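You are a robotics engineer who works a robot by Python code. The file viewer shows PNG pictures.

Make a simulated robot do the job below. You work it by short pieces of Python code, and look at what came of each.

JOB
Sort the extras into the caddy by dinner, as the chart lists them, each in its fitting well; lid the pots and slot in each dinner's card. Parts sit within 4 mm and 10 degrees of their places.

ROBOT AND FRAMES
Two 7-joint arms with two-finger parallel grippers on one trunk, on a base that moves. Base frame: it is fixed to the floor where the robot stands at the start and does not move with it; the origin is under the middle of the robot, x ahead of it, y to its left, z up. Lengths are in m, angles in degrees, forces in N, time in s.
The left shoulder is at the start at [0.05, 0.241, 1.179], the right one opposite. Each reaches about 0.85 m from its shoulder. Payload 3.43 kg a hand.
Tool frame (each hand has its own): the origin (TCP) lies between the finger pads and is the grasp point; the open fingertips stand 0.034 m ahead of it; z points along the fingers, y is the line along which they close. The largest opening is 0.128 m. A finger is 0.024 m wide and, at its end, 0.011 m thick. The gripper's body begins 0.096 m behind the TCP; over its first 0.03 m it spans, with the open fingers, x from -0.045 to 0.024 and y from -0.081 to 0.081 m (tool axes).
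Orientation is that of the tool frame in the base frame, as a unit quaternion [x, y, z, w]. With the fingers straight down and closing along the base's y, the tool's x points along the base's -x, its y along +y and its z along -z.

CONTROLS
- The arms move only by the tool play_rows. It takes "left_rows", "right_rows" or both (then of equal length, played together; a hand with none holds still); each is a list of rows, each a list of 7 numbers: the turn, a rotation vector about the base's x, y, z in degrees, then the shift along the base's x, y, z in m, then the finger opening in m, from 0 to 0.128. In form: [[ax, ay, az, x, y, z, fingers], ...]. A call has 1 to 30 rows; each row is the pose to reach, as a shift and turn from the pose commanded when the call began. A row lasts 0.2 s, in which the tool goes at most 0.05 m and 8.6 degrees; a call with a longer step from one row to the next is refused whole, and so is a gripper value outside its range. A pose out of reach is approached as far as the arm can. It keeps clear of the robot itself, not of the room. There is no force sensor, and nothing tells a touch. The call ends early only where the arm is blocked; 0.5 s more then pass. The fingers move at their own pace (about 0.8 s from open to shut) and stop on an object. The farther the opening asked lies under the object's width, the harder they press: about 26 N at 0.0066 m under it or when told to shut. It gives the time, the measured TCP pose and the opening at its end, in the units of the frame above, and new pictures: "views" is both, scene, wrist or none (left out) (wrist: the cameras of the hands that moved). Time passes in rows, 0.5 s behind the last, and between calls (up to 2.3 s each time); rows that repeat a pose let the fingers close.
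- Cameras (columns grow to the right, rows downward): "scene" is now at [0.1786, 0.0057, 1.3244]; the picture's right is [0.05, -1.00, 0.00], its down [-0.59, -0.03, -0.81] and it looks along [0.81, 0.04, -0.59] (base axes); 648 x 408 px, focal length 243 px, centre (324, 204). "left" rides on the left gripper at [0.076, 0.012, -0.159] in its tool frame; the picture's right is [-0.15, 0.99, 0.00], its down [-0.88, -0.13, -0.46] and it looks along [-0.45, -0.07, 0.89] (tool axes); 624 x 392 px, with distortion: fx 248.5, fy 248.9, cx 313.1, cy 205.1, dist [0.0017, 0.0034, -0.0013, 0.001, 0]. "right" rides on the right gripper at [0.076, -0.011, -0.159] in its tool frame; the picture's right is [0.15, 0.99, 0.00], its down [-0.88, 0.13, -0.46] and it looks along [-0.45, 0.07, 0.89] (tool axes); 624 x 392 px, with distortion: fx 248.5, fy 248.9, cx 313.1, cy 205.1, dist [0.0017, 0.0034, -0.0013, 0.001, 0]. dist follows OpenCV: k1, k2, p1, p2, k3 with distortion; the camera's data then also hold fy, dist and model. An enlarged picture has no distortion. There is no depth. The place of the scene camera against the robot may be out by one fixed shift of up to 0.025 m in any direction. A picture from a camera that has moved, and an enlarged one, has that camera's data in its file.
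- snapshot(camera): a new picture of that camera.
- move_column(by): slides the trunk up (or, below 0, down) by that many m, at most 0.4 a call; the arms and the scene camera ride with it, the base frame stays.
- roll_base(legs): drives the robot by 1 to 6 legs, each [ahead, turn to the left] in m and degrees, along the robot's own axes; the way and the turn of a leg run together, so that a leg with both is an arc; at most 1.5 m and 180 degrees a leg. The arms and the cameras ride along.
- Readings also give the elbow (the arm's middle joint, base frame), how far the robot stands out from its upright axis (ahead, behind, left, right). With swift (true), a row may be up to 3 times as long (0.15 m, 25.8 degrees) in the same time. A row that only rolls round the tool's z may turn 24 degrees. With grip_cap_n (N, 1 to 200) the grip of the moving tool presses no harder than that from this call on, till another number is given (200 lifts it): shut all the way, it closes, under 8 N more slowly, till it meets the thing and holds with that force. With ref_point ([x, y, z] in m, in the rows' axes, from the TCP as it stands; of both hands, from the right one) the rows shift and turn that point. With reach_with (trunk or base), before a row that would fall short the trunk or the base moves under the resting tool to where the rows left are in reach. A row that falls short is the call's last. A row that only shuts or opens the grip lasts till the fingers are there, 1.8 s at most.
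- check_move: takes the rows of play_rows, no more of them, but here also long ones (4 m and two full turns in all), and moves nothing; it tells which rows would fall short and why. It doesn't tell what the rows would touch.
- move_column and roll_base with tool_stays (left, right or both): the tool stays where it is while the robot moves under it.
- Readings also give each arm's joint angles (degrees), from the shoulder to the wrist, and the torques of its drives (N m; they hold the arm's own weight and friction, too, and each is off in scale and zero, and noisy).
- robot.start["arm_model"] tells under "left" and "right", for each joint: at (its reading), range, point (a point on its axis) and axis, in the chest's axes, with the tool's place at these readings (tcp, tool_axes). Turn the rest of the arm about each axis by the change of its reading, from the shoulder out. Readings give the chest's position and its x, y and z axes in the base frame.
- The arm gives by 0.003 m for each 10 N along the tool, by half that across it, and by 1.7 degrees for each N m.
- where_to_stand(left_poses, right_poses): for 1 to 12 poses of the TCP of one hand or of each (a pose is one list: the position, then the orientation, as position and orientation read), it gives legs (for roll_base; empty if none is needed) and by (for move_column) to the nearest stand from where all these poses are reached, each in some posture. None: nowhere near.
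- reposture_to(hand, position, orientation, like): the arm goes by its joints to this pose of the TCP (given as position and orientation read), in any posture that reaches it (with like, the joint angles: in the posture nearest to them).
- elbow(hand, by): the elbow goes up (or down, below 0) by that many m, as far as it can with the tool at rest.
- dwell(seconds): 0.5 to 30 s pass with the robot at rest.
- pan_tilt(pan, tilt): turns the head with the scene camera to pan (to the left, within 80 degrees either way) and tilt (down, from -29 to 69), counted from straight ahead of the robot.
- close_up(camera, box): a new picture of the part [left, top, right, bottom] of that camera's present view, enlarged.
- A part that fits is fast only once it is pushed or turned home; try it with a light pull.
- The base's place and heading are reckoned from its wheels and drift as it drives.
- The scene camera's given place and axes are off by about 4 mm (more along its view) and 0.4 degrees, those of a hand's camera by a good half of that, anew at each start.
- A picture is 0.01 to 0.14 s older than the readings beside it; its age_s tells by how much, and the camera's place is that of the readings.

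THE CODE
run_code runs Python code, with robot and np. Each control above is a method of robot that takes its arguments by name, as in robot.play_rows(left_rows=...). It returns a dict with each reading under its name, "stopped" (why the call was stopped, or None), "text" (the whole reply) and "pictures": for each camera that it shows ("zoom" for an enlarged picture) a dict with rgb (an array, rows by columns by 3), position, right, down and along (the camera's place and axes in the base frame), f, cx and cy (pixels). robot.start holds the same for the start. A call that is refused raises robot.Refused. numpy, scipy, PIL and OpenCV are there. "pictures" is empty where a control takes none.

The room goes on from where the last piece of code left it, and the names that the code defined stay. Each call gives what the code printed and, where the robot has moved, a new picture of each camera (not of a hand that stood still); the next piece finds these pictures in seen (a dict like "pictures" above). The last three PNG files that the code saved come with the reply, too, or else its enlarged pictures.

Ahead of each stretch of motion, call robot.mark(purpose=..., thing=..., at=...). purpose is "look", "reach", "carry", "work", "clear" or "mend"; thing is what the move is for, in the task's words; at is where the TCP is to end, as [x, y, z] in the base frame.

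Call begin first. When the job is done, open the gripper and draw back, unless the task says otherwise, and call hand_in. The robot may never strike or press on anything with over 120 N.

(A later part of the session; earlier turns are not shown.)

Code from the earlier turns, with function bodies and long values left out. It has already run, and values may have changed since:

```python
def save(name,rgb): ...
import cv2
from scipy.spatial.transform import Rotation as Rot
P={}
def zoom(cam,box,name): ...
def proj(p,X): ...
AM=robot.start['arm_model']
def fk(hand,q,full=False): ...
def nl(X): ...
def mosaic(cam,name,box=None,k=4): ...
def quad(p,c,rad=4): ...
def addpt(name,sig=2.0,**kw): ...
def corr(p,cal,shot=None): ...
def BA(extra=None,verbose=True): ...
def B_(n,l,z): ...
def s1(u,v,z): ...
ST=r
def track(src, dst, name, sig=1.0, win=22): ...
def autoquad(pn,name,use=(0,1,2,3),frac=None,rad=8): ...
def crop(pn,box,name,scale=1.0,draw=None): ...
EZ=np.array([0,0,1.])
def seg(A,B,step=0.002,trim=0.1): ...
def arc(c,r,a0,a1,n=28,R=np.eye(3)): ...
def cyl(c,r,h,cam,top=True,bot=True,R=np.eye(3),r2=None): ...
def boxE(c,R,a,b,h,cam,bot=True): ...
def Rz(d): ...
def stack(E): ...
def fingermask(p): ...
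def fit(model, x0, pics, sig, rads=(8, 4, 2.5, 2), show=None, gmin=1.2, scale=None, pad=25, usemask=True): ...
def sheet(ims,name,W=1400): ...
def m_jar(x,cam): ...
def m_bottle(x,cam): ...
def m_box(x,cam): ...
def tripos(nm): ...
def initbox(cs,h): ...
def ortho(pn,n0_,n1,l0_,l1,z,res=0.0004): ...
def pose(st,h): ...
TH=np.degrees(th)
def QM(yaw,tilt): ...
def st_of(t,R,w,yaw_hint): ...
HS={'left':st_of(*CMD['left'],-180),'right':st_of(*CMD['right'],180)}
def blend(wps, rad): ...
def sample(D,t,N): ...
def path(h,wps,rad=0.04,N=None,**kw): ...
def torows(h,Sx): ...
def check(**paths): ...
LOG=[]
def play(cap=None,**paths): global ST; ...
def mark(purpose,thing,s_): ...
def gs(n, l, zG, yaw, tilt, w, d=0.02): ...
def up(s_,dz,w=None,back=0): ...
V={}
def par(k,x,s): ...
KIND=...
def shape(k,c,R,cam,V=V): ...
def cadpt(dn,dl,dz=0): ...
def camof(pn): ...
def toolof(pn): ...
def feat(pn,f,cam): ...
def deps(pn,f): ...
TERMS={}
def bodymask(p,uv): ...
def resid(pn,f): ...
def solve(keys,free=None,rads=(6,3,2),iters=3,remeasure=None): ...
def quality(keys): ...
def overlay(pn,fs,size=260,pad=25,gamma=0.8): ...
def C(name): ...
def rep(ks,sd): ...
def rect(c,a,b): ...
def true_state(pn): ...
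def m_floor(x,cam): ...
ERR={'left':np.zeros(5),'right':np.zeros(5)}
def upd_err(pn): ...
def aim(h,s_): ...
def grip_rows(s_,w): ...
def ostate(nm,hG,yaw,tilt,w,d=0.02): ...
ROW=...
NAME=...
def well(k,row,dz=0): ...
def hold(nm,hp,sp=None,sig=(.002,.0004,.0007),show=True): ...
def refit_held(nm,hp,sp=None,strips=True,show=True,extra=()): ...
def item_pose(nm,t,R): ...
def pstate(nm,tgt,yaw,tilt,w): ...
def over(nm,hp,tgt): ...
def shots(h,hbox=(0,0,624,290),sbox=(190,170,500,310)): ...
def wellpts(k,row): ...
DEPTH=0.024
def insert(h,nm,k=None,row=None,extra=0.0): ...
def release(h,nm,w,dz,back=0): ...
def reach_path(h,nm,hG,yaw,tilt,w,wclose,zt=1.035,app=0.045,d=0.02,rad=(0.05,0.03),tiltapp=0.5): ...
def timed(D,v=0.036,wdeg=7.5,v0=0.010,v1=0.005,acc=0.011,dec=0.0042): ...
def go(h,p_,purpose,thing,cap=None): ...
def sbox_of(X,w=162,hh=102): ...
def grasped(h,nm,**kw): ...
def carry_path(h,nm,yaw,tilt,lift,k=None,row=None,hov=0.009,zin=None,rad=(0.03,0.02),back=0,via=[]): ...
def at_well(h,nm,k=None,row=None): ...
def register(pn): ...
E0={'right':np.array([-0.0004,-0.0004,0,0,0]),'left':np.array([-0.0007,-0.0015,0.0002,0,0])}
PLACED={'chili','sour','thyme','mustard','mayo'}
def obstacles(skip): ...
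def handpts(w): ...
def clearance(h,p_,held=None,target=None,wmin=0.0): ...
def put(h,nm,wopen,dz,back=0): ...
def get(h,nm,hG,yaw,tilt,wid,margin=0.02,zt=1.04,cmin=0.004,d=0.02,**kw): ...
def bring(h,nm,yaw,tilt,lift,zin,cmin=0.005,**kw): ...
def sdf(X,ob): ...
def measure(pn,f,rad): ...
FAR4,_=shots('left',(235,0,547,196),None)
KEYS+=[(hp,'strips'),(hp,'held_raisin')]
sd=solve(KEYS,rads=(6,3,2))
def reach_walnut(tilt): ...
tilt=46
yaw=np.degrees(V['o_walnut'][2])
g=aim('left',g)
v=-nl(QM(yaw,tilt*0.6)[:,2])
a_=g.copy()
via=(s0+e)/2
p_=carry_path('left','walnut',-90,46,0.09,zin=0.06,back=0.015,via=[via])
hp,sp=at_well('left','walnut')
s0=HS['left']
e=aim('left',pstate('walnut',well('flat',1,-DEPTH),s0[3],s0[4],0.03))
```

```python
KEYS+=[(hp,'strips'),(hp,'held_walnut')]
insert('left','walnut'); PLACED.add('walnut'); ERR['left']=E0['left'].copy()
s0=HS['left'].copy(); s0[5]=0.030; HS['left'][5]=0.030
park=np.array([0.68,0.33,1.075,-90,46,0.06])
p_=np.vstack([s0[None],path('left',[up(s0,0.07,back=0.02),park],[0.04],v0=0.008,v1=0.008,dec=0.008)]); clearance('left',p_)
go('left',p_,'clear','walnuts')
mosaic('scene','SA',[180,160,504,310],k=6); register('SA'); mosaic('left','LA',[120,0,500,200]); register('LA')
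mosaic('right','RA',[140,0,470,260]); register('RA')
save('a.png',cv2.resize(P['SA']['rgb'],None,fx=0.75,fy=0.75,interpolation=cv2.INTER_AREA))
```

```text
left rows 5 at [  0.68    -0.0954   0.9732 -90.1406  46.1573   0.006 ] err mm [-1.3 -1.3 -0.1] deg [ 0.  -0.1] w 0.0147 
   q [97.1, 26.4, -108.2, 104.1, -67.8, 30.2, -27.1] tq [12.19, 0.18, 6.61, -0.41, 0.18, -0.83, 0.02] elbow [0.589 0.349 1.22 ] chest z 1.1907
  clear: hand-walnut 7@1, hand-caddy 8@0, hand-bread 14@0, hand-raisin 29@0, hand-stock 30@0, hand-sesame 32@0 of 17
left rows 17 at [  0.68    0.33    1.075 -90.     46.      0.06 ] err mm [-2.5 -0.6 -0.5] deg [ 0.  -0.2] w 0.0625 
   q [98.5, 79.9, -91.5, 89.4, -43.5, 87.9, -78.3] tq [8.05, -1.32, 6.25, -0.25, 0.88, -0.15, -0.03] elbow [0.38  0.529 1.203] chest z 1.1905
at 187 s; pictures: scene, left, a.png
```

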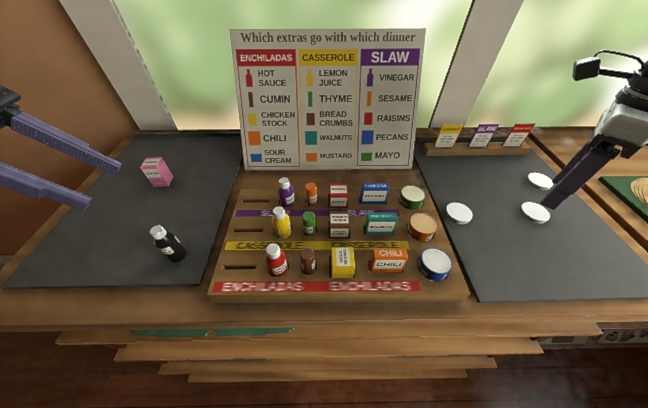

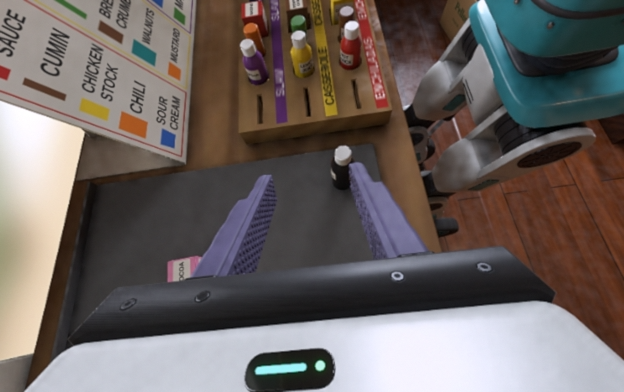

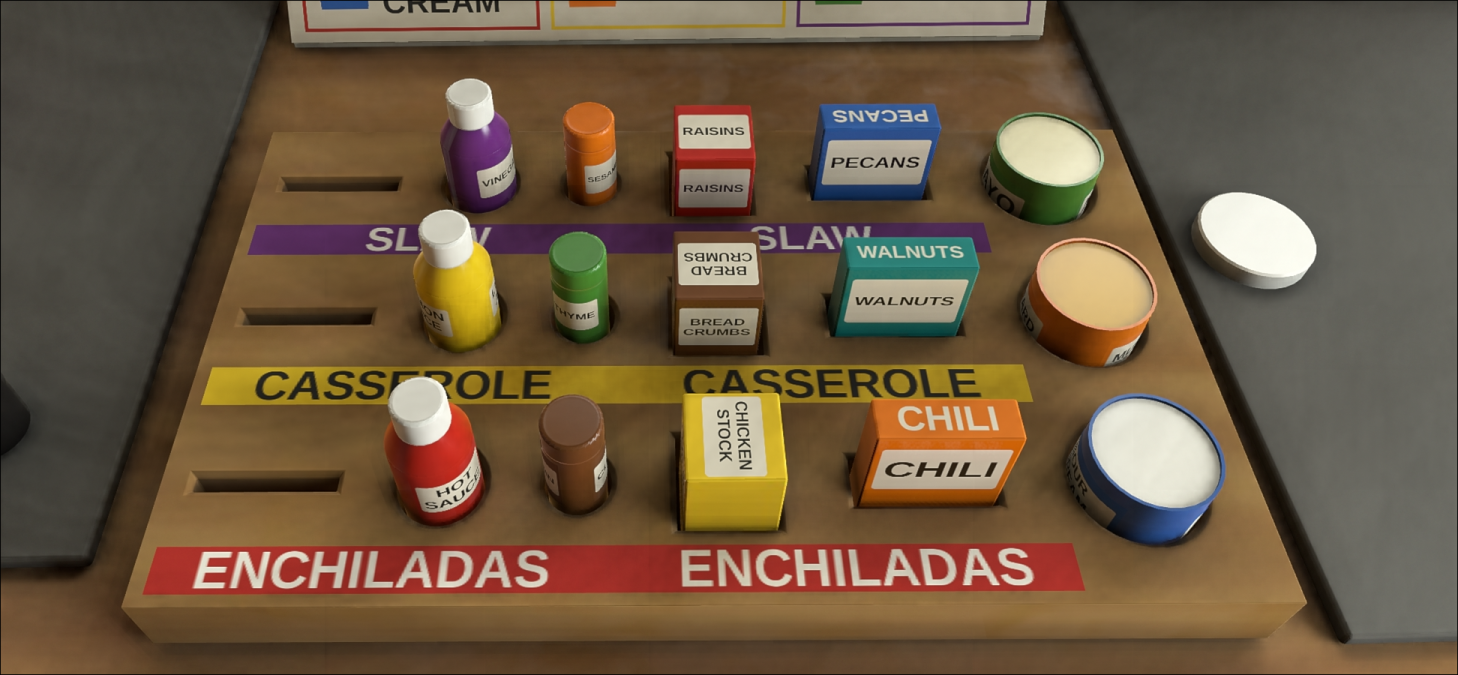

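```python
_feat,_deps,_measure=feat,deps,measure
def inpose(nm):
    x=V['in_'+nm]; k=KIND[nm]; return well('slot' if k=='card' else k,ROW[nm],-DEPTH)+B_(*x[:3]),Rz(TH)@Rot.from_rotvec(x[3:]).as_matrix()@Rz(90+np.degrees(V['cad'][3]))
def feat(pn,f,cam):
    if f.startswith('in_'): nm=f[3:]; return shape(KIND[nm],*inpose(nm),cam)
    return _feat(pn,f,cam)
def deps(pn,f):
    if f.startswith('in_'): return ['cal_'+P[pn]['cam'],'shot_'+pn,f]
    return _deps(pn,f)
def measure(pn,f,rad):
    n_=_measure(pn,f,rad)
    if f.startswith('in_'):
        tgt,n,w,cp=TERMS[pn,f]; X=stack(feat(pn,f,cp))[0]; TERMS[pn,f]=(tgt,n,w*(X[:,2]>V['cad'][2]+0.001),cp)
    return n_
for nm in ROW: par('in_'+nm,np.zeros(6),[.0015,.0015,.003,.01,.01,.03])
ks=[('SA','strips'),('LA','strips')]+[('SA','in_'+nm) for nm in ROW]+[('LA','in_'+nm) for nm in('hot','lemon','vinegar')]+[('L40','in_'+nm) for nm in('sour','mayo','mustard','chili','pecan')]+[('L35','in_'+nm) for nm in('mayo','sesame','vinegar')]+[('L38','in_'+nm) for nm in('bread','stock','cumin','thyme','chili','pecan')]+[('R16','in_mustard'),('R13','in_sour')]
sd=solve(ks,free=lambda d:d.startswith('in_') or d in('shot_SA','shot_LA'),rads=(6,4,2.5))
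for nm in ROW: x=V['in_'+nm]; print(nm,(x[:3]*1000).round(1),'sd',(sd['in_'+nm][:3]*1000).round(1),np.degrees(x[3:]).round(1))
lk=[('RA','lid2'),('RA','lid3'),('RA','lid1'),('SA','lid1')]; KEYS+=lk+[('SA','strips')]; sd=solve(KEYS,rads=(5,3,2)); rep(['o_lid1','o_lid2','o_lid3','d_lid','d_pot','zm','shot_RA'],sd); upd_err('RA')
z=zoom('right',[262,130,366,195],'t')
sheet([z['rgb'],overlay('SA',['lid1'],380),overlay('SA',['in_sour'],380)],'fit.png',1500)
```

```text
hot [0.1 0.1 0. ] sd [0.4 0.4 0.2] [ 0.1 -0.  -0. ]
cumin [0.1 0.2 0.1] sd [0.5 0.3 0.2] [-0.2  0.1 -0. ]
stock [-0.7 -0.9  0.4] sd [0.4 0.3 0.2] [-0.   0.3  0.5]
chili [ 0.5 -0.7 -0. ] sd [0.3 0.2 0.2] [-0.   0.2 -0.5]
sour [-0.4  0.6 -0.1] sd [0.3 0.3 0.2] [-0.  0.  0.]
lemon [0.1 0.1 0.1] sd [0.4 0.4 0.2] [-0.1  0.   0. ]
thyme [-0.4  0.9 -0.1] sd [0.4 0.4 0.3] [-0. -0.  0.]
bread [-0.3 -0.4 -0.1] sd [0.4 0.4 0.3] [-0.2  0.1 -0.1]
walnut [-0.5 -0.4 -0.8] sd [1.  0.6 1.1] [-0.   0.   0.5]
mustard [-0.6  0.9 -0.1] sd [0.3 0.3 0.2] [ 0.1 -0.1 -0. ]
vinegar [ 0.4 -0.7  0.2] sd [0.3 0.4 0.1] [ 0.3 -0.2  0. ]
sesame [-1.1 -0.8  0.4] sd [0.4 0.4 0.3] [-0.  -0.1 -0. ]
raisin [-0.4 -0.7 -0.7] sd [1.3 0.4 1.2] [ 0.1 -0.1  0. ]
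pecan [-0.5  0.7  0.1] sd [0.3 0.3 0.2] [-0.   0.3  0.7]
mayo [-0.1  0.8 -0.2] sd [0.3 0.3 0.2] [ 0.1  0.  -0. ]
o_lid1 [ 738.4 -300.    -0. ] sd [  0.2   0.2 200. ]
o_lid2 [ 739.4 -458.8   -0. ] sd [  0.3   0.3 200. ]
o_lid3 [ 834.9 -526.     0. ] sd [  0.3   0.4 200. ]
d_lid [25.5  8.4] sd [0.  0.1]
d_pot [23.  23.1 45.7  1.1] sd [0.1 0.1 0.2 0.2]
zm [906.1] sd [0.3]
shot_RA [-0.1  0.  -0.1  0.   0.   0. ] sd [0.4 0.4 0.3 0.9 0.9 0.6]
right true-cmd mm [-0.9 -0.6  0.4] rot(n,l,z) deg [ 0.01  0.03 -0.27]
at 187 s; pictures: fit.png
```

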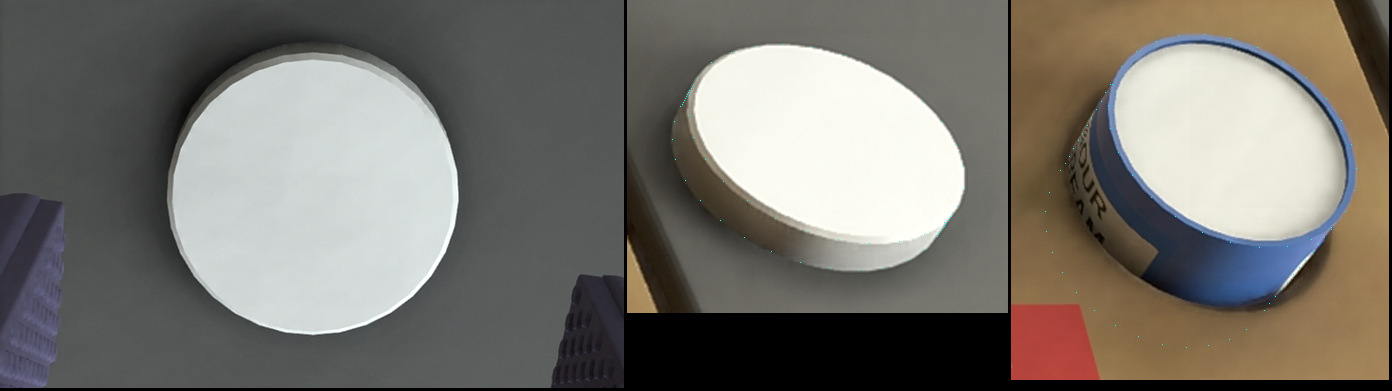

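```python
NAME.update(lid1='lid',lid2='lid',lid3='lid')
g=aim('right',ostate('lid2',0.0153,45,0,0.068)); p_=path('right',[g],v1=0.004); p_=np.vstack([p_,p_[-1:],grip_rows(g,0.041)])
go('right',p_,'reach','lid for the sour cream pot'); 
hp,sp=shots('right',(140,0,470,270),sbox_of(B_(*V['o_lid2'][:2],0.92)))
sd=solve([(hp,'lid1'),(hp,'lid3')],free=lambda d:d=='shot_'+hp); rep(['shot_'+hp],sd)
hold('lid2',hp,sp); upd_err(hp)
```

```text
right rows 7 at [ 0.7404 -0.4581  0.941  45.2709  0.0143  0.041 ] err mm [-1.7  0.1  0.4] deg [-0.1 -0. ] w 0.0499 
   q [87.6, 66.6, -89.1, 84.6, -90.8, 88.6, -27.1] tq [11.23, 0.67, 5.76, 0.13, 0.04, 0.0, 0.04] elbow [ 0.449 -0.534  1.185] chest z 1.1905
shot_R41 [ 0.   0.3  0.7  0.1 -0.   0.5] sd [0.2 0.2 0.2 0.9 1.  0.4]
by map [-0.3  1.1 35.9]
held_lid2 [-0.3  0.1 35.7] sd [0.2 0.1 0.4] rot [-0.  0. -0.] R41:held_lid2 51 0.1 | S41:held_lid2 48 0.2
right true-cmd mm [-1.4  0.   0.4] rot(n,l,z) deg [-0.05  0.1  -0.17]
at 189 s; pictures: scene, right, left, fit.png
```

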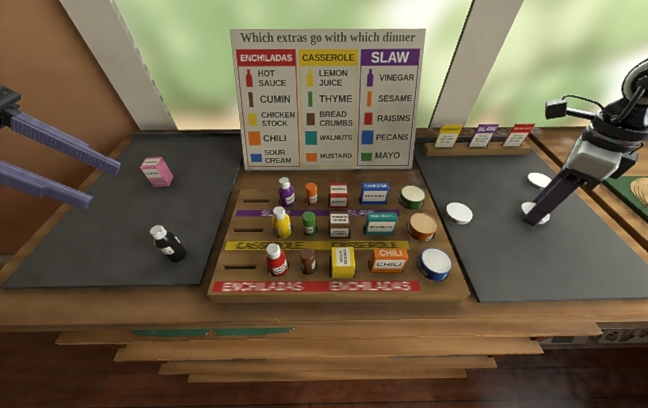

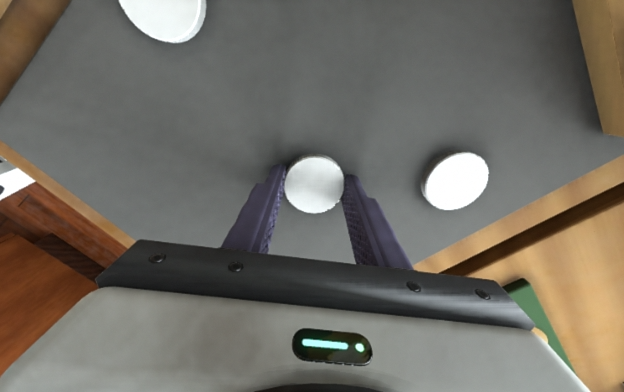

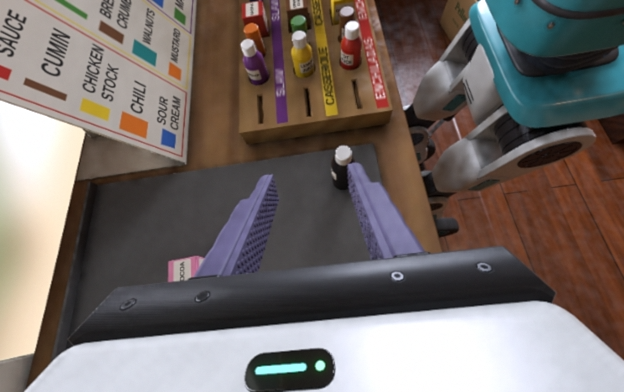

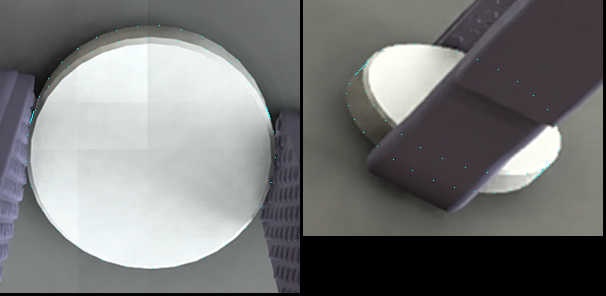

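```python
def rim(pot): return inpose(pot)[0]+EZ*V['d_pot'][2]
def lid_carry(lid,pot,yaw,tilt=0):
    ERR['right']=E0['right'].copy(); s0=HS['right']; e=aim('right',pstate(lid,rim(pot)+EZ*0.008,yaw,tilt,s0[5]))
    p_=path('right',[up(s0,0.07),up(e,0.02),e],[0.035,0.018]); clearance('right',p_,lid,wmin=0.05)
    go('right',p_,'carry','lid for the '+NAME[pot]+' pot'); return lid_look(lid,pot)
def lid_look(lid,pot,show=True):
    hp,sp=shots('right',(0,0,624,270),(300,170,490,310)); refit_held(lid,hp,sp,show=False,extra=[(hp,'in_'+n) for n in('chili','walnut','pecan')]); over(lid,hp,rim(pot)); upd_err(hp); rep(['shot_'+hp],{})
    if show: sheet([overlay(pn,['held_'+lid,'in_'+pot],380) for pn in (hp,sp)],'fit.png')
    return hp,sp
E0['right']=np.array([-0.0006,-0.0004,0.0001,0,0])
hp,sp=lid_carry('lid2','sour',45)
```

```text
clear: item-sour 4@14, hand-mat 5@0, hand-sour 6@14, hand-mustard 18@14, hand-chili 20@14, item-mustard 23@14 of 15
right rows 15 at [ 0.6061 -0.1972  0.9983 45.     -0.0611  0.041 ] err mm [-0.1 -0.6  0.2] deg [ 0.2 -0. ] w 0.0499 
   q [95.5, 50.8, -87.1, 126.8, -82.8, 93.8, 31.3] tq [11.06, -0.86, 5.72, -0.68, -0.12, -0.08, 0.12] elbow [ 0.517 -0.483  1.213] chest z 1.1902
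held_lid2 [-0.3  0.1 35.8] sd [0.1 0.1 0.3] rot [-0.1  0.1  0. ] R42:held_lid2 50 0.1 | R42:strips 61 0.1 | S42:held_lid2 47 0.2 | S42:strips 97 0.1 | R42:in_chili 55 0.8 | R42:in_walnut 47 0.9 | R42:in_pecan 4 1.1
lid2 bottom minus target mm [1.2 0.9 7.3] lean deg [0.1 0. ] yaw -0.1
right true-cmd mm [ 0.7  0.5 -0.5] rot(n,l,z) deg [0.07 0.08 0.09]
shot_R42 [1.1 0.5 0.5 0.3 0.2 1.3] sd
at 193 s; pictures: scene, right, fit.png
```

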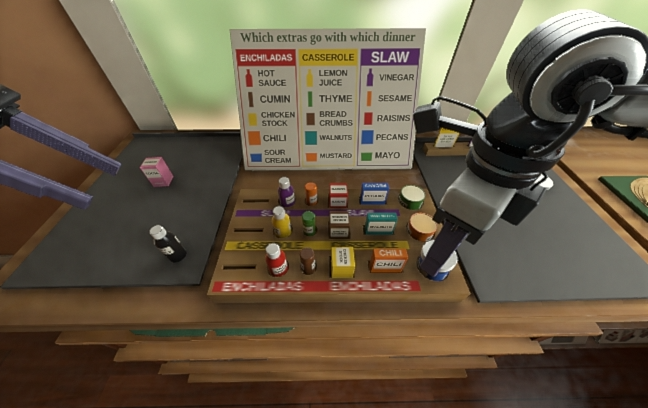

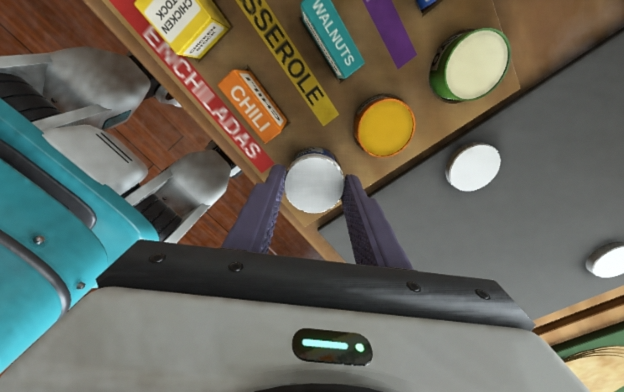

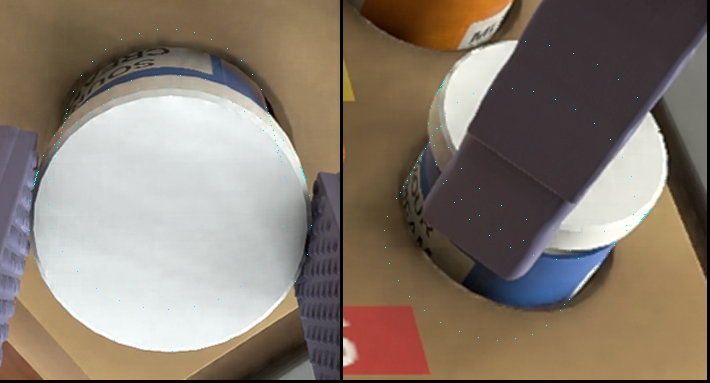

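```python
def force(h,ref,now=None):
    now=now or LOG[-1]; T,Rt,pts=fk(h,now[3],True); m=AM[h]; R=np.eye(3); J=[]
    for i in range(7):
        ax=np.array(m['axis'][i]); ax=ax/np.linalg.norm(ax); J.append(np.cross(R@ax,T-pts[i])); R=R@Rot.from_rotvec(ax*np.radians(now[3][i]-m['at'][i])).as_matrix()
    J=np.array(J); w=1/np.array([.6,.6,.3,.4,.08,.08,.05]); d=np.array(now[4])-np.array(ref[4])
    F=-np.linalg.lstsq(J*w[:,None],d*w,rcond=None)[0]; print('  force on tool (n,l,z)',F.round(1)); return F
REF=LOG[-1]
def lid_down(lid,pot,dz,purpose,v=0.004):
    s0=HS['right']; e=aim('right',pstate(lid,rim(pot)+EZ*dz,s0[3],s0[4],s0[5])); m=e.copy(); m[2]=s0[2]-0.003
    p_=path('right',[m,e],0.001,v=v,v0=0.003,v1=0.002); go('right',p_,purpose,'lid on the '+NAME[pot]+' pot'); return force('right',REF)
F=lid_down('lid2','sour',-0.008,'carry'); ERRK=ERR['right'].copy()
hp,sp=lid_look('lid2','sour'); ERR['right']=ERRK.copy()
```

```text
right rows 5 at [ 0.6049 -0.1982  0.983  44.9119  0.0148  0.041 ] err mm [-0.4 -0.1  0.5] deg [ 0.2 -0.1] w 0.0499 
   q [93.8, 51.3, -88.1, 127.6, -85.1, 92.5, 31.3] tq [10.93, 0.11, 5.11, -0.3, 0.05, -0.05, 0.02] elbow [ 0.512 -0.484  1.205] chest z 1.1902
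  force on tool (n,l,z) [0.7 0.1 1.4]
held_lid2 [-0.3  0.1 35.8] sd [0.1 0.1 0.3] rot [-0.1  0.1 -0. ] R43:held_lid2 51 0.1 | R43:strips 60 0.1 | S43:held_lid2 49 0.2 | S43:strips 97 0.1 | R43:in_chili 55 0.8 | R43:in_walnut 42 0.9
lid2 bottom minus target mm [-0.7 -0.4 -7.1] lean deg [0.1 0.1] yaw -0.1
right true-cmd mm [0.  0.1 0.5] rot(n,l,z) deg [-0.04  0.11  0.19]
shot_R43 [ 1.2 -0.1  1.5  0.2  0.4  1. ] sd
at 194 s; pictures: scene, right, fit.png
```

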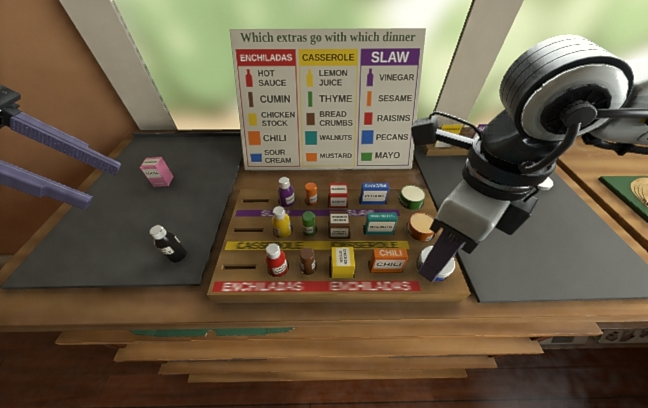

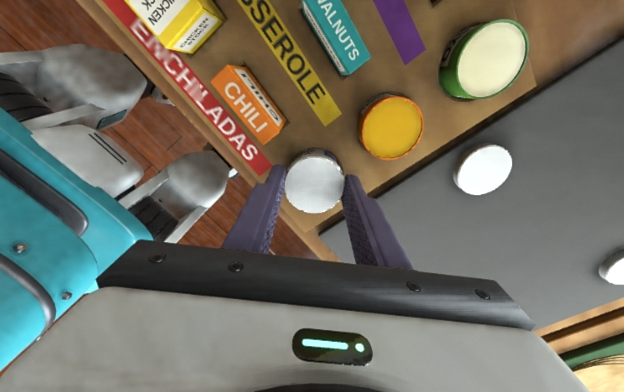

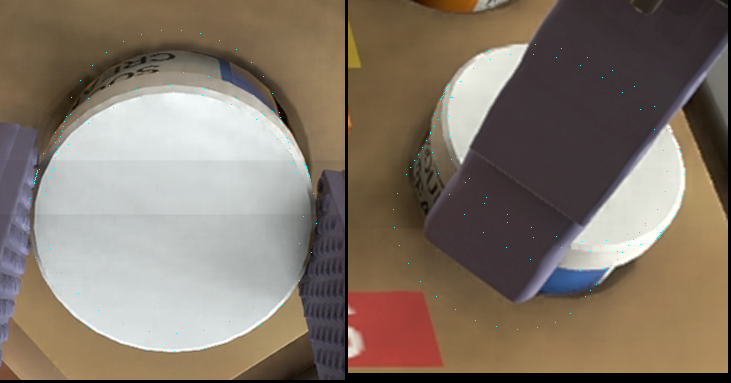

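```python
s_seat=HS['right'].copy(); e=up(s_seat,-0.0075); p_=path('right',[e],v=0.003,v0=0.003,v1=0.002)
go('right',p_,'work','lid on the sour cream pot'); F=force('right',REF)
hp,sp=lid_look('lid2','sour'); ERR['right']=ERRK.copy()
```

```text
right rows 3 at [ 0.6049 -0.1982  0.9755 44.9119  0.0148  0.041 ] err mm [-0.2  0.2  8. ] deg [ 0.1 -0. ] w 0.0499 
   q [93.6, 51.3, -88.1, 127.5, -85.4, 92.5, 31.3] tq [5.83, -1.12, 1.55, -0.34, -0.36, -0.6, 0.11] elbow [ 0.515 -0.484  1.204] chest z 1.1914
  force on tool (n,l,z) [-1.5 -1.9 17.7]
held_lid2 [-0.3  0.1 35.7] sd [0.1 0.1 0.3] rot [-0.  0. -0.] R44:held_lid2 51 0.1 | R44:strips 60 0.1 | S44:held_lid2 48 0.2 | S44:strips 97 0.1 | R44:in_chili 54 1.0 | R44:in_walnut 42 0.7
lid2 bottom minus target mm [-0.5 -0.2 -7. ] lean deg [-0.1  0. ] yaw -0.1
right true-cmd mm [0.1 0.3 8. ] rot(n,l,z) deg [ 0.   -0.09  0.17]
shot_R44 [1.1 1.4 0.3 0.5 0.4 0.5] sd
at 195 s; pictures: scene, fit.png
```

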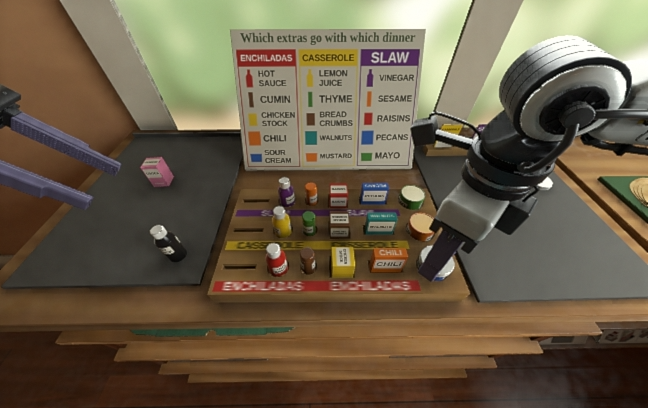

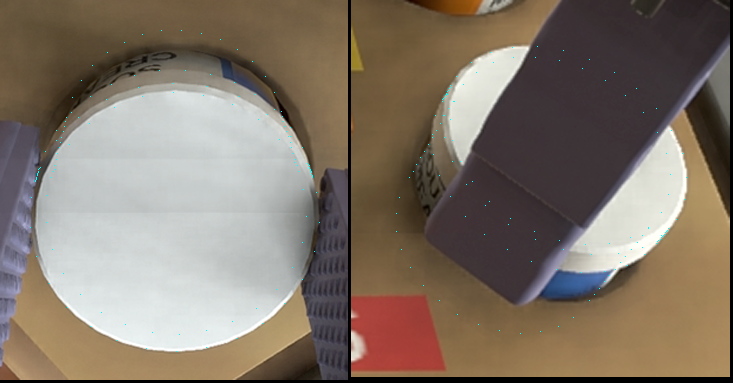

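```python
hp0,sp0=hp,sp
za=zoom('right',[275,135,353,184],'za'); zb=zoom('scene',[405,245,470,286],'zb')
e=up(s_seat,0.0045); p_=path('right',[e],v=0.004,v0=0.004,v1=0.003)
go('right',p_,'work','lid on the sour cream pot (light pull to try it)'); F=force('right',REF)
zc_=zoom('right',[275,135,353,184],'zc'); zd=zoom('scene',[405,245,470,286],'zd')
sheet([za['rgb'],zb['rgb'],zc_['rgb'],zd['rgb']],'fit.png',1300)
```

```text
right rows 4 at [ 0.6049 -0.1982  0.9875 44.9119  0.0148  0.041 ] err mm [-0.8 -0.5 -0. ] deg [ 0.1 -0.1] w 0.0499 
   q [94.1, 51.4, -87.6, 127.7, -84.7, 92.9, 31.4] tq [11.56, -0.82, 6.01, -0.47, 0.22, 0.14, 0.0] elbow [ 0.513 -0.488  1.205] chest z 1.191
  force on tool (n,l,z) [ 1.6  0.6 -2.4]
at 196 s; pictures: scene, right, fit.png
```

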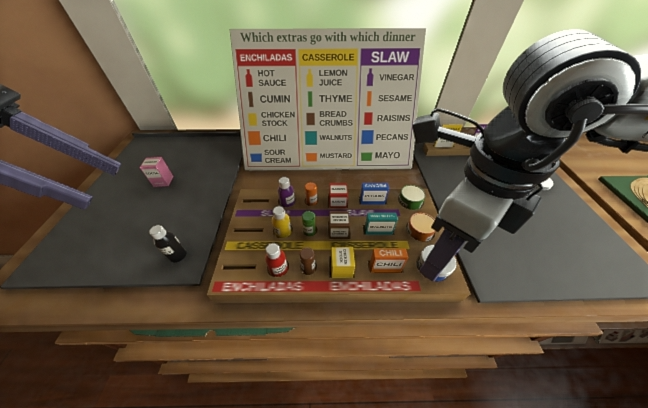

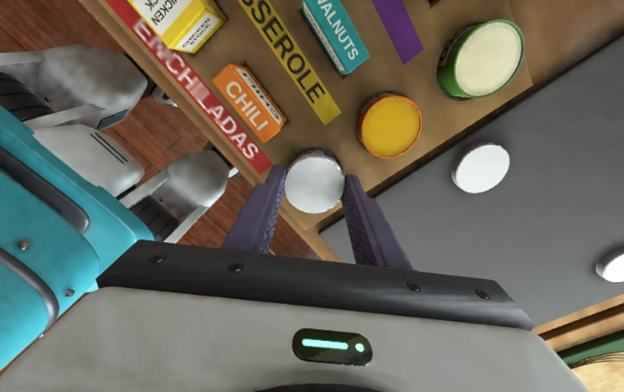

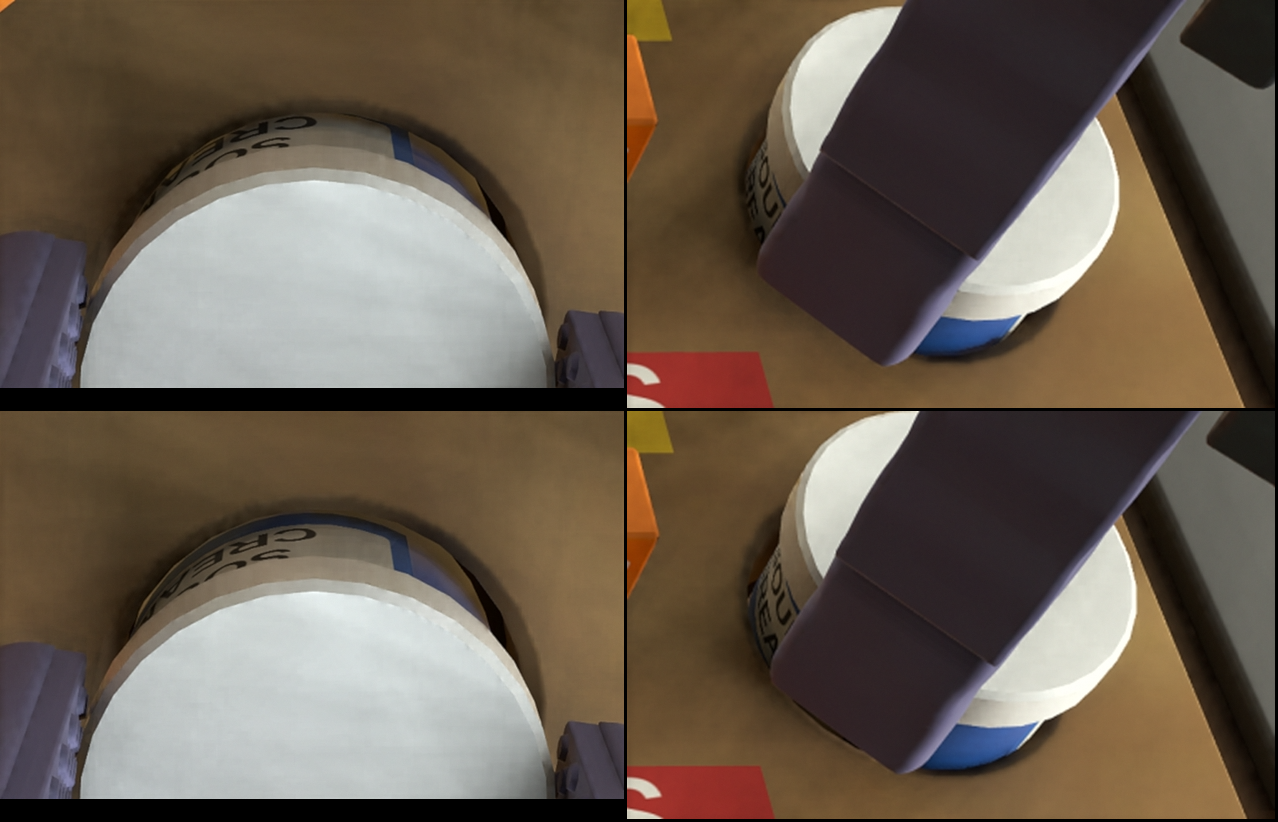

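```python
def lid_finish(lid,pot,s_seat):
    e=up(s_seat,0.0); go('right',path('right',[e],v=0.004,v0=0.004,v1=0.003),'work','lid on the '+NAME[pot]+' pot')
    PLACED.add(lid); NAME[lid]='lid on the '+NAME[pot]+' pot'; release('right',lid,0.063,0.035); ERR['right']=E0['right'].copy()
def lid_get(lid,pot,yaw,tilt=0,hG=0.0153,zt=1.0):
    g,p_=reach_path('right',lid,hG,yaw,tilt,0.070,0.041,zt=zt); clearance('right',p_[:-1]); go('right',p_,'reach','lid for the '+NAME[pot]+' pot')
    if abs(ST['right_width']-0.05)>0.002: raise RuntimeError('odd width')
    hp,sp=shots('right',(235,112,391,302),sbox_of(B_(*V['o_'+lid][:2],0.92))); hold(lid,hp,sp); upd_err(hp); return hp,sp
lid_finish('lid2','sour',s_seat)
E0['right']=np.array([-0.0003,-0.0002,0.0001,0,0])
hp,sp=lid_get('lid1','mustard',45,zt=1.015)
hp,sp=lid_carry('lid1','mustard',45)
```

```text
right rows 2 at [ 0.6049 -0.1982  0.983  44.9119  0.0148  0.041 ] err mm [ 0.6 -0.3  1. ] deg [ 0.2 -0.2] w 0.0499 
   q [93.7, 51.4, -87.9, 127.6, -85.1, 92.7, 31.3] tq [10.91, 0.19, 5.65, -0.23, -0.03, -0.04, 0.02] elbow [ 0.515 -0.485  1.206] chest z 1.191
right rows 4 at [ 0.6049 -0.1982  1.018  44.9119  0.0148  0.063 ] err mm [-1.   1.2  1.6] deg [-0. -0.] w 0.0631 
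   q [97.3, 50.7, -84.5, 126.5, -79.6, 96.3, 31.9] tq [11.78, -0.97, 5.46, -1.25, 0.03, 0.07, 0.08] elbow [ 0.519 -0.481  1.218] chest z 1.191
  clear: hand-mat 2@10, hand-lid1 10@9, hand-caddy 16@10, hand-chili 22@0, hand-mustard 24@3, hand-sour 25@2 of 12
right rows 13 at [ 0.739  -0.2996  0.9413 45.      0.      0.041 ] err mm [0.  0.2 1. ] deg [-0.2  0.2] w 0.0493 
   q [87.1, 53.3, -88.8, 96.8, -91.9, 89.0, -1.3] tq [13.78, 0.24, 6.74, 0.21, 0.02, 0.0, 0.04] elbow [ 0.506 -0.493  1.181] chest z 1.1925
by map [ 0.2  0.2 35.4]
held_lid1 [-0.9  0.1 35.5] sd [0.2 0.1 0.4] rot [0. 0. 0.] R45:held_lid1 51 0.1 | S45:held_lid1 52 0.2
right true-cmd mm [-0.5 -0.1  0.3] rot(n,l,z) deg [ 0.05 -0.01 -0.22]
  clear: item-mustard 5@9, hand-mat 5@0, hand-mustard 6@9, hand-mayo 18@9, hand-walnut 19@9, hand-sour 20@9 of 10
right rows 10 at [ 0.68   -0.1966  0.9982 45.      0.0279  0.041 ] err mm [-1.3 -0.1  0.9] deg [-0.2  0.1] w 0.0493 
   q [93.0, 45.2, -85.8, 110.9, -85.8, 95.1, 21.1] tq [13.1, 0.29, 6.65, 0.05, -0.08, -0.09, 0.09] elbow [ 0.535 -0.459  1.206] chest z 1.1924
held_lid1 [-0.9  0.1 35.7] sd [0.1 0.1 0.3] rot [-0.  0.  0.] R46:held_lid1 48 0.1 | R46:strips 77 0.1 | S46:held_lid1 47 0.2 | S46:strips 96 0.1 | R46:in_chili 57 0.5 | R46:in_walnut 61 1.1 | R46:in_pecan 49 1.4
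lid1 bottom minus target mm [-0.8  0.8  8.3] lean deg [ 0.  -0.1] yaw 0.0
right true-cmd mm [-1.   0.6  0.6] rot(n,l,z) deg [ 0.1   0.   -0.15]
shot_R46 [ 0.5  1.   0.3 -0.2  0.2 -1.3] sd
at 204 s; pictures: scene, right, fit.png
```

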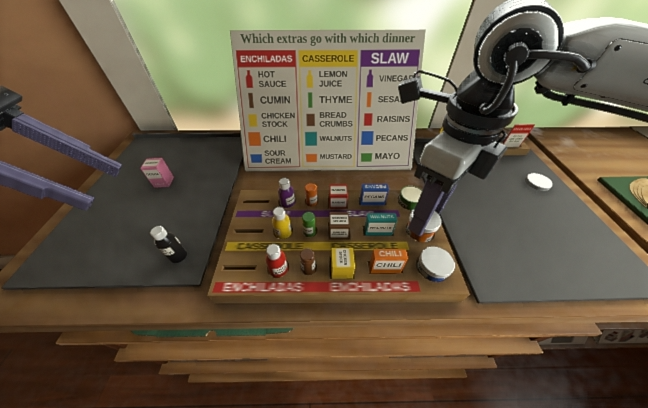

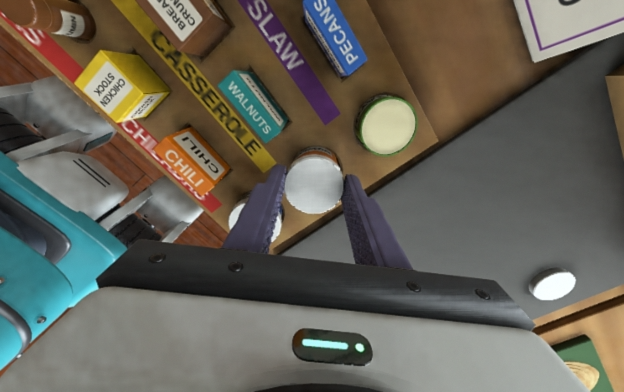

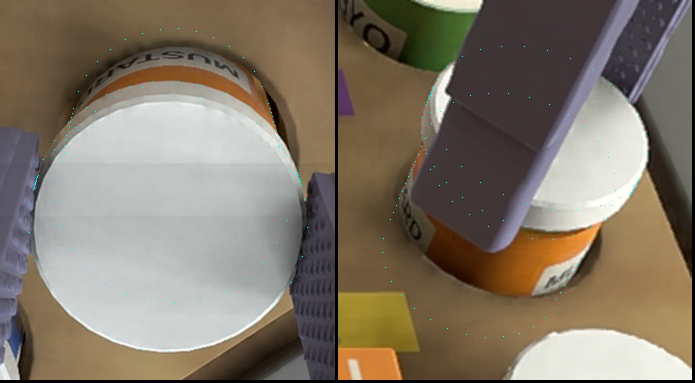

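```python
def lid_press(lid,pot):
    global REF
    REF=LOG[-1]; s0=HS['right']; seat=aim('right',pstate(lid,rim(pot)-EZ*0.0075,s0[3],s0[4],s0[5])); m=seat.copy(); m[2]=s0[2]-0.003
    p_=path('right',[m,up(seat,-0.008)],0.001,v=0.004,v0=0.003,v1=0.002); go('right',p_,'work','lid on the '+NAME[pot]+' pot'); force('right',REF)
    K=ERR['right'].copy(); hp,sp=lid_look(lid,pot,show=False); ERR['right']=K
    dz=(item_pose(lid,*toolof(hp))[0]-rim(pot))[2]
    if dz>-0.0058: raise RuntimeError('lid is not down')
    return seat
def lid_try(lid,pot,seat):
    u=proj(ST['pictures']['scene'] if 'scene' in ST['pictures'] else dict(C(list(P)[-1]),f=243.1,cx=324,cy=204),rim(pot))[0] if False else proj(robot.snapshot(camera='scene')['pictures']['scene'],rim(pot))[0]
    bx=[float(v) for v in(u[0]-32,u[1]-16,u[0]+33,u[1]+25)]
    za=zoom('right',[275,135,353,184],'za'); zb=zoom('scene',bx,'zb')
    go('right',path('right',[up(seat,0.004)],v=0.004,v0=0.004,v1=0.003),'work','lid on the '+NAME[pot]+' pot (light pull to try it)')
    zc_=zoom('right',[275,135,353,184],'zc'); zd=zoom('scene',bx,'zd')
    sheet([za['rgb'][60:260],zb['rgb'][150:],zc_['rgb'][60:260],zd['rgb'][150:]],'fit.png',1300)
seat=lid_press('lid1','mustard'); lid_try('lid1','mustard',seat)
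```

```text
right rows 7 at [ 0.6808 -0.1974  0.9744 45.1464 -0.0146  0.041 ] err mm [-1.9 -1.   8.3] deg [-0.4  0.3] w 0.0493 
   q [91.1, 45.4, -86.7, 110.8, -88.1, 93.4, 20.9] tq [7.33, 0.05, 1.99, -0.17, -0.41, -0.58, -0.01] elbow [ 0.54  -0.462  1.199] chest z 1.1932
  force on tool (n,l,z) [-2.2 -1.3 16.8]
held_lid1 [-1.3  0.1 34.9] sd [0.1 0.1 0.3] rot [-0.1  0.2  0. ] R47:held_lid1 51 0.2 | R47:strips 72 0.1 | S47:held_lid1 46 0.3 | S47:strips 96 0.1 | R47:in_chili 54 0.6 | R47:in_walnut 61 1.1 | R47:in_pecan 46 1.2
lid1 bottom minus target mm [ 1.3 -0.4 -7. ] lean deg [-0.2  0. ] yaw -0.2
right true-cmd mm [0.3 0.4 8.3] rot(n,l,z) deg [ 0.09 -0.36 -0.48]
shot_R47 [-0.1  1.3  0.1  0.5  0.2 -0.7] sd 
right rows 4 at [ 0.6808 -0.1974  0.9864 45.1464 -0.0146  0.041 ] err mm [ 0.  -1.4 -0. ] deg [-0.4 -0. ] w 0.0489 
   q [91.5, 45.6, -86.3, 110.8, -87.3, 94.0, 20.5] tq [13.79, 0.02, 6.83, -0.33, 0.03, 0.03, 0.03] elbow [ 0.535 -0.464  1.198] chest z 1.1935
at 207 s; pictures: scene, right, fit.png
```

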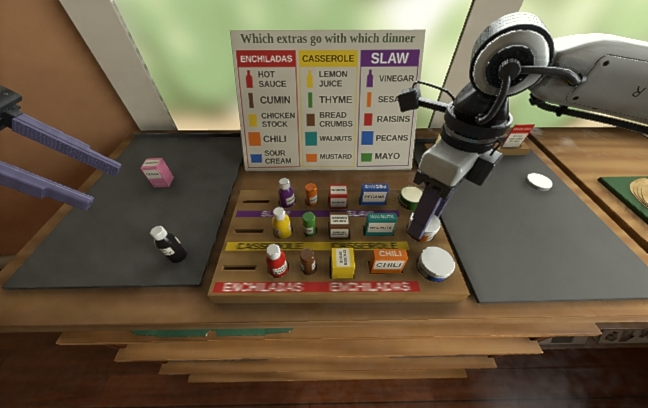

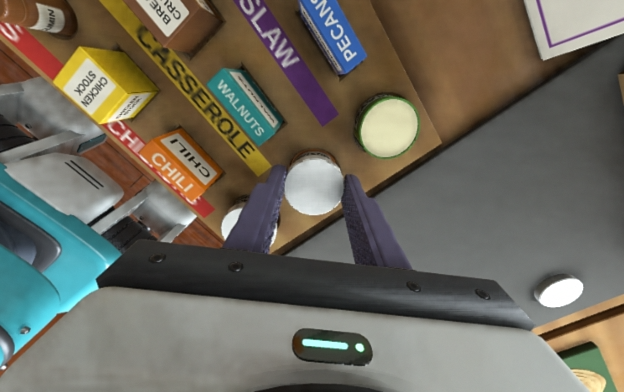

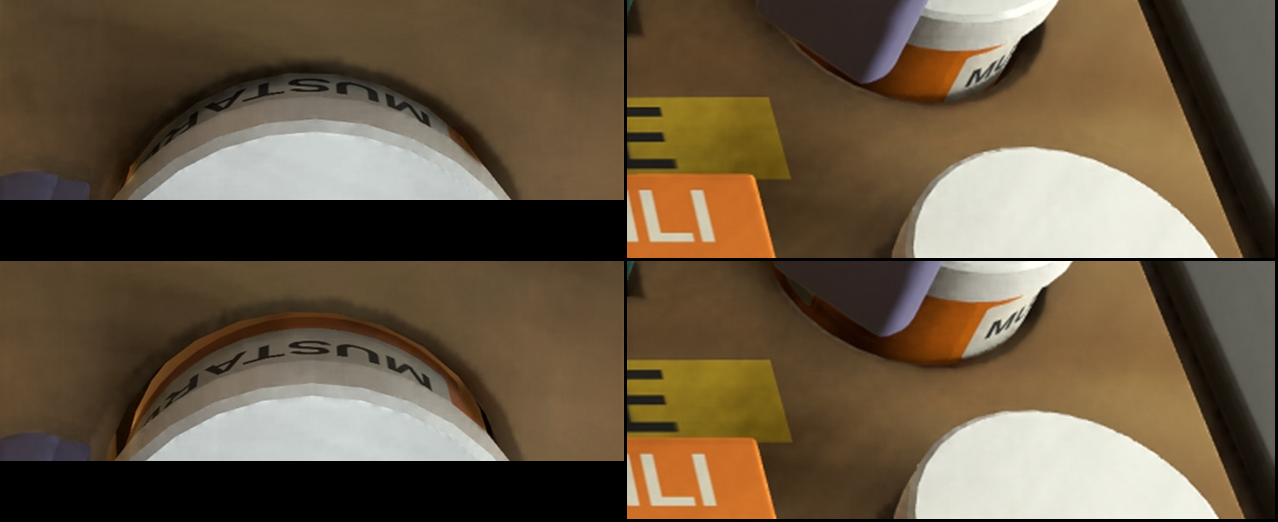

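```python
lid_finish('lid1','mustard',up(seat,-0.0008))
hp,sp=lid_get('lid3','mayo',45,zt=1.005)
CARDPIC3,_=shots('right',(330,0,624,290),None)
hp,sp=lid_carry('lid3','mayo',45)
```

```text
right rows 2 at [ 0.6808 -0.1974  0.9816 45.1464 -0.0146  0.041 ] err mm [ 0.3 -1.3  0.5] deg [-0.4  0.1] w 0.0489 
   q [91.1, 45.5, -86.6, 110.8, -87.9, 93.6, 20.7] tq [12.27, 0.28, 5.93, 0.04, -0.21, 0.0, 0.03] elbow [ 0.537 -0.465  1.199] chest z 1.1936
right rows 4 at [ 0.6808 -0.1974  1.0166 45.1464 -0.0146  0.063 ] err mm [ 0.8 -0.7  1.3] deg [-0.2  0.3] w 0.0632 
   q [95.2, 45.0, -84.7, 109.8, -83.6, 96.9, 20.6] tq [13.79, -0.06, 6.81, -0.72, 0.13, 0.06, -0.01] elbow [ 0.539 -0.46   1.216] chest z 1.1902
  clear: hand-mat 2@15, hand-lid3 10@14, hand-walnut 22@0, hand-mustard 22@2, hand-mayo 29@0, hand-sour 30@0 of 17
right rows 18 at [ 0.8352 -0.5258  0.9413 45.      0.      0.041 ] err mm [-1.  -2.   0.8] deg [0. 0.] w 0.0498 
   q [88.4, 44.3, -89.4, 34.6, -90.2, 88.8, -54.6] tq [15.38, 0.55, 3.29, 0.24, 0.06, -0.05, 0.07] elbow [ 0.543 -0.458  1.184] chest z 1.1899
by map [ 1.5 -0.7 34.4]
held_lid3 [ 1.2  0.  35. ] sd [0.2 0.1 0.4] rot [ 0.1 -0.1  0. ] R48:held_lid3 49 0.3 | S48:held_lid3 48 0.3
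right true-cmd mm [-0.7 -1.7 -0.7] rot(n,l,z) deg [ 0.04  0.05 -0.  ]
  clear: item-mayo 4@15, hand-mat 5@0, hand-mayo 5@15, hand-mustard 18@15, hand-pecan 21@15, item-mustard 24@15 of 16
right rows 16 at [ 0.7532 -0.1981  0.9976 45.     -0.1312  0.041 ] err mm [-1.5 -1.2 -0.1] deg [0.  0.1] w 0.0498 
   q [92.6, 38.1, -86.4, 92.4, -87.7, 95.0, 9.5] tq [14.92, -0.54, 6.7, -0.27, -0.01, -0.04, 0.04] elbow [ 0.562 -0.429  1.207] chest z 1.1932
held_lid3 [ 1.   0.1 35.4] sd [0.1 0.1 0.3] rot [-0.  -0.1 -0. ] R50:held_lid3 51 0.2 | R50:strips 74 0.1 | S50:held_lid3 46 0.4 | S50:strips 97 0.1 | R50:in_chili 58 0.4 | R50:in_walnut 50 0.8 | R50:in_pecan 63 0.6
lid3 bottom minus target mm [-0.5 -0.9  7.3] lean deg [-0.1  0. ] yaw -0.1
right true-cmd mm [-0.8 -1.  -0.1] rot(n,l,z) deg [ 0.14 -0.1  -0.01]
shot_R50 [ 0.9  0.1 -0.7  0.5 -0.5  0.2] sd
at 217 s; pictures: scene, right, fit.png
```

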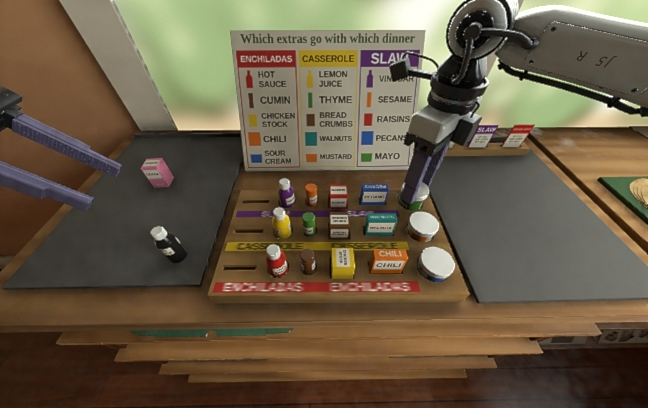

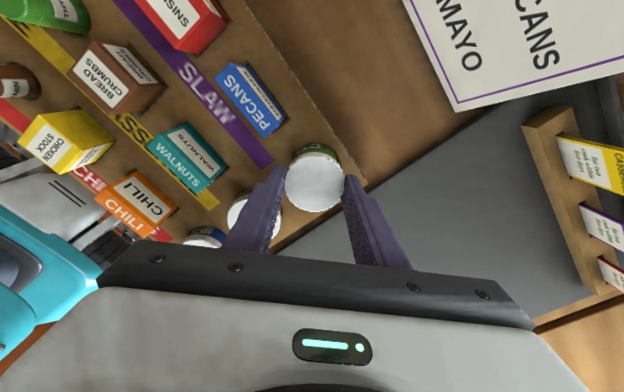

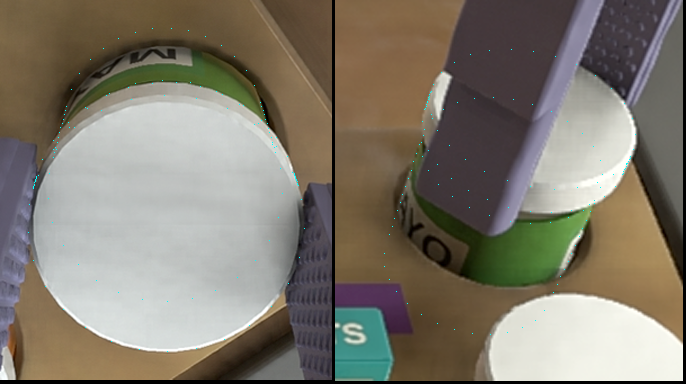

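```python
CARDPIC4=hp
seat=lid_press('lid3','mayo'); lid_try('lid3','mayo',seat)
```

```text
right rows 6 at [ 0.7537 -0.1972  0.9748 45.0141 -0.1913  0.041 ] err mm [-0.8 -0.9  8.9] deg [0.1 0.4] w 0.0498 
   q [91.1, 38.1, -87.0, 92.5, -89.1, 93.5, 9.5] tq [7.82, -0.56, 2.15, 0.44, -0.02, -0.83, 0.1] elbow [ 0.562 -0.43   1.199] chest z 1.1942
  force on tool (n,l,z) [-2.  -2.6 16.5]
held_lid3 [ 1.1  0.  35.2] sd [0.1 0.1 0.3] rot [-0. -0.  0.] R51:held_lid3 52 0.2 | R51:strips 61 0.1 | S51:held_lid3 48 0.3 | S51:strips 97 0.1 | R51:in_chili 40 0.4 | R51:in_walnut 47 1.0 | R51:in_pecan 61 0.8
lid3 bottom minus target mm [-0.   0.2 -6.6] lean deg [-0.3 -0.1] yaw -0.1
right true-cmd mm [-0.9 -1.   8.5] rot(n,l,z) deg [ 0.29 -0.34 -0.05]
shot_R51 [ 0.1  1.6 -0.1  0.1 -0.4  0.1] sd 
right rows 4 at [ 0.7537 -0.1972  0.9868 45.0141 -0.1913  0.041 ] err mm [-0.1 -1.4  0.3] deg [-0.   0.1] w 0.0498 
   q [91.6, 37.7, -86.7, 92.1, -88.6, 94.3, 9.5] tq [15.56, -0.05, 6.99, 0.39, 0.05, -0.21, 0.01] elbow [ 0.564 -0.429  1.203] chest z 1.1939
at 220 s; pictures: scene, right, fit.png
```

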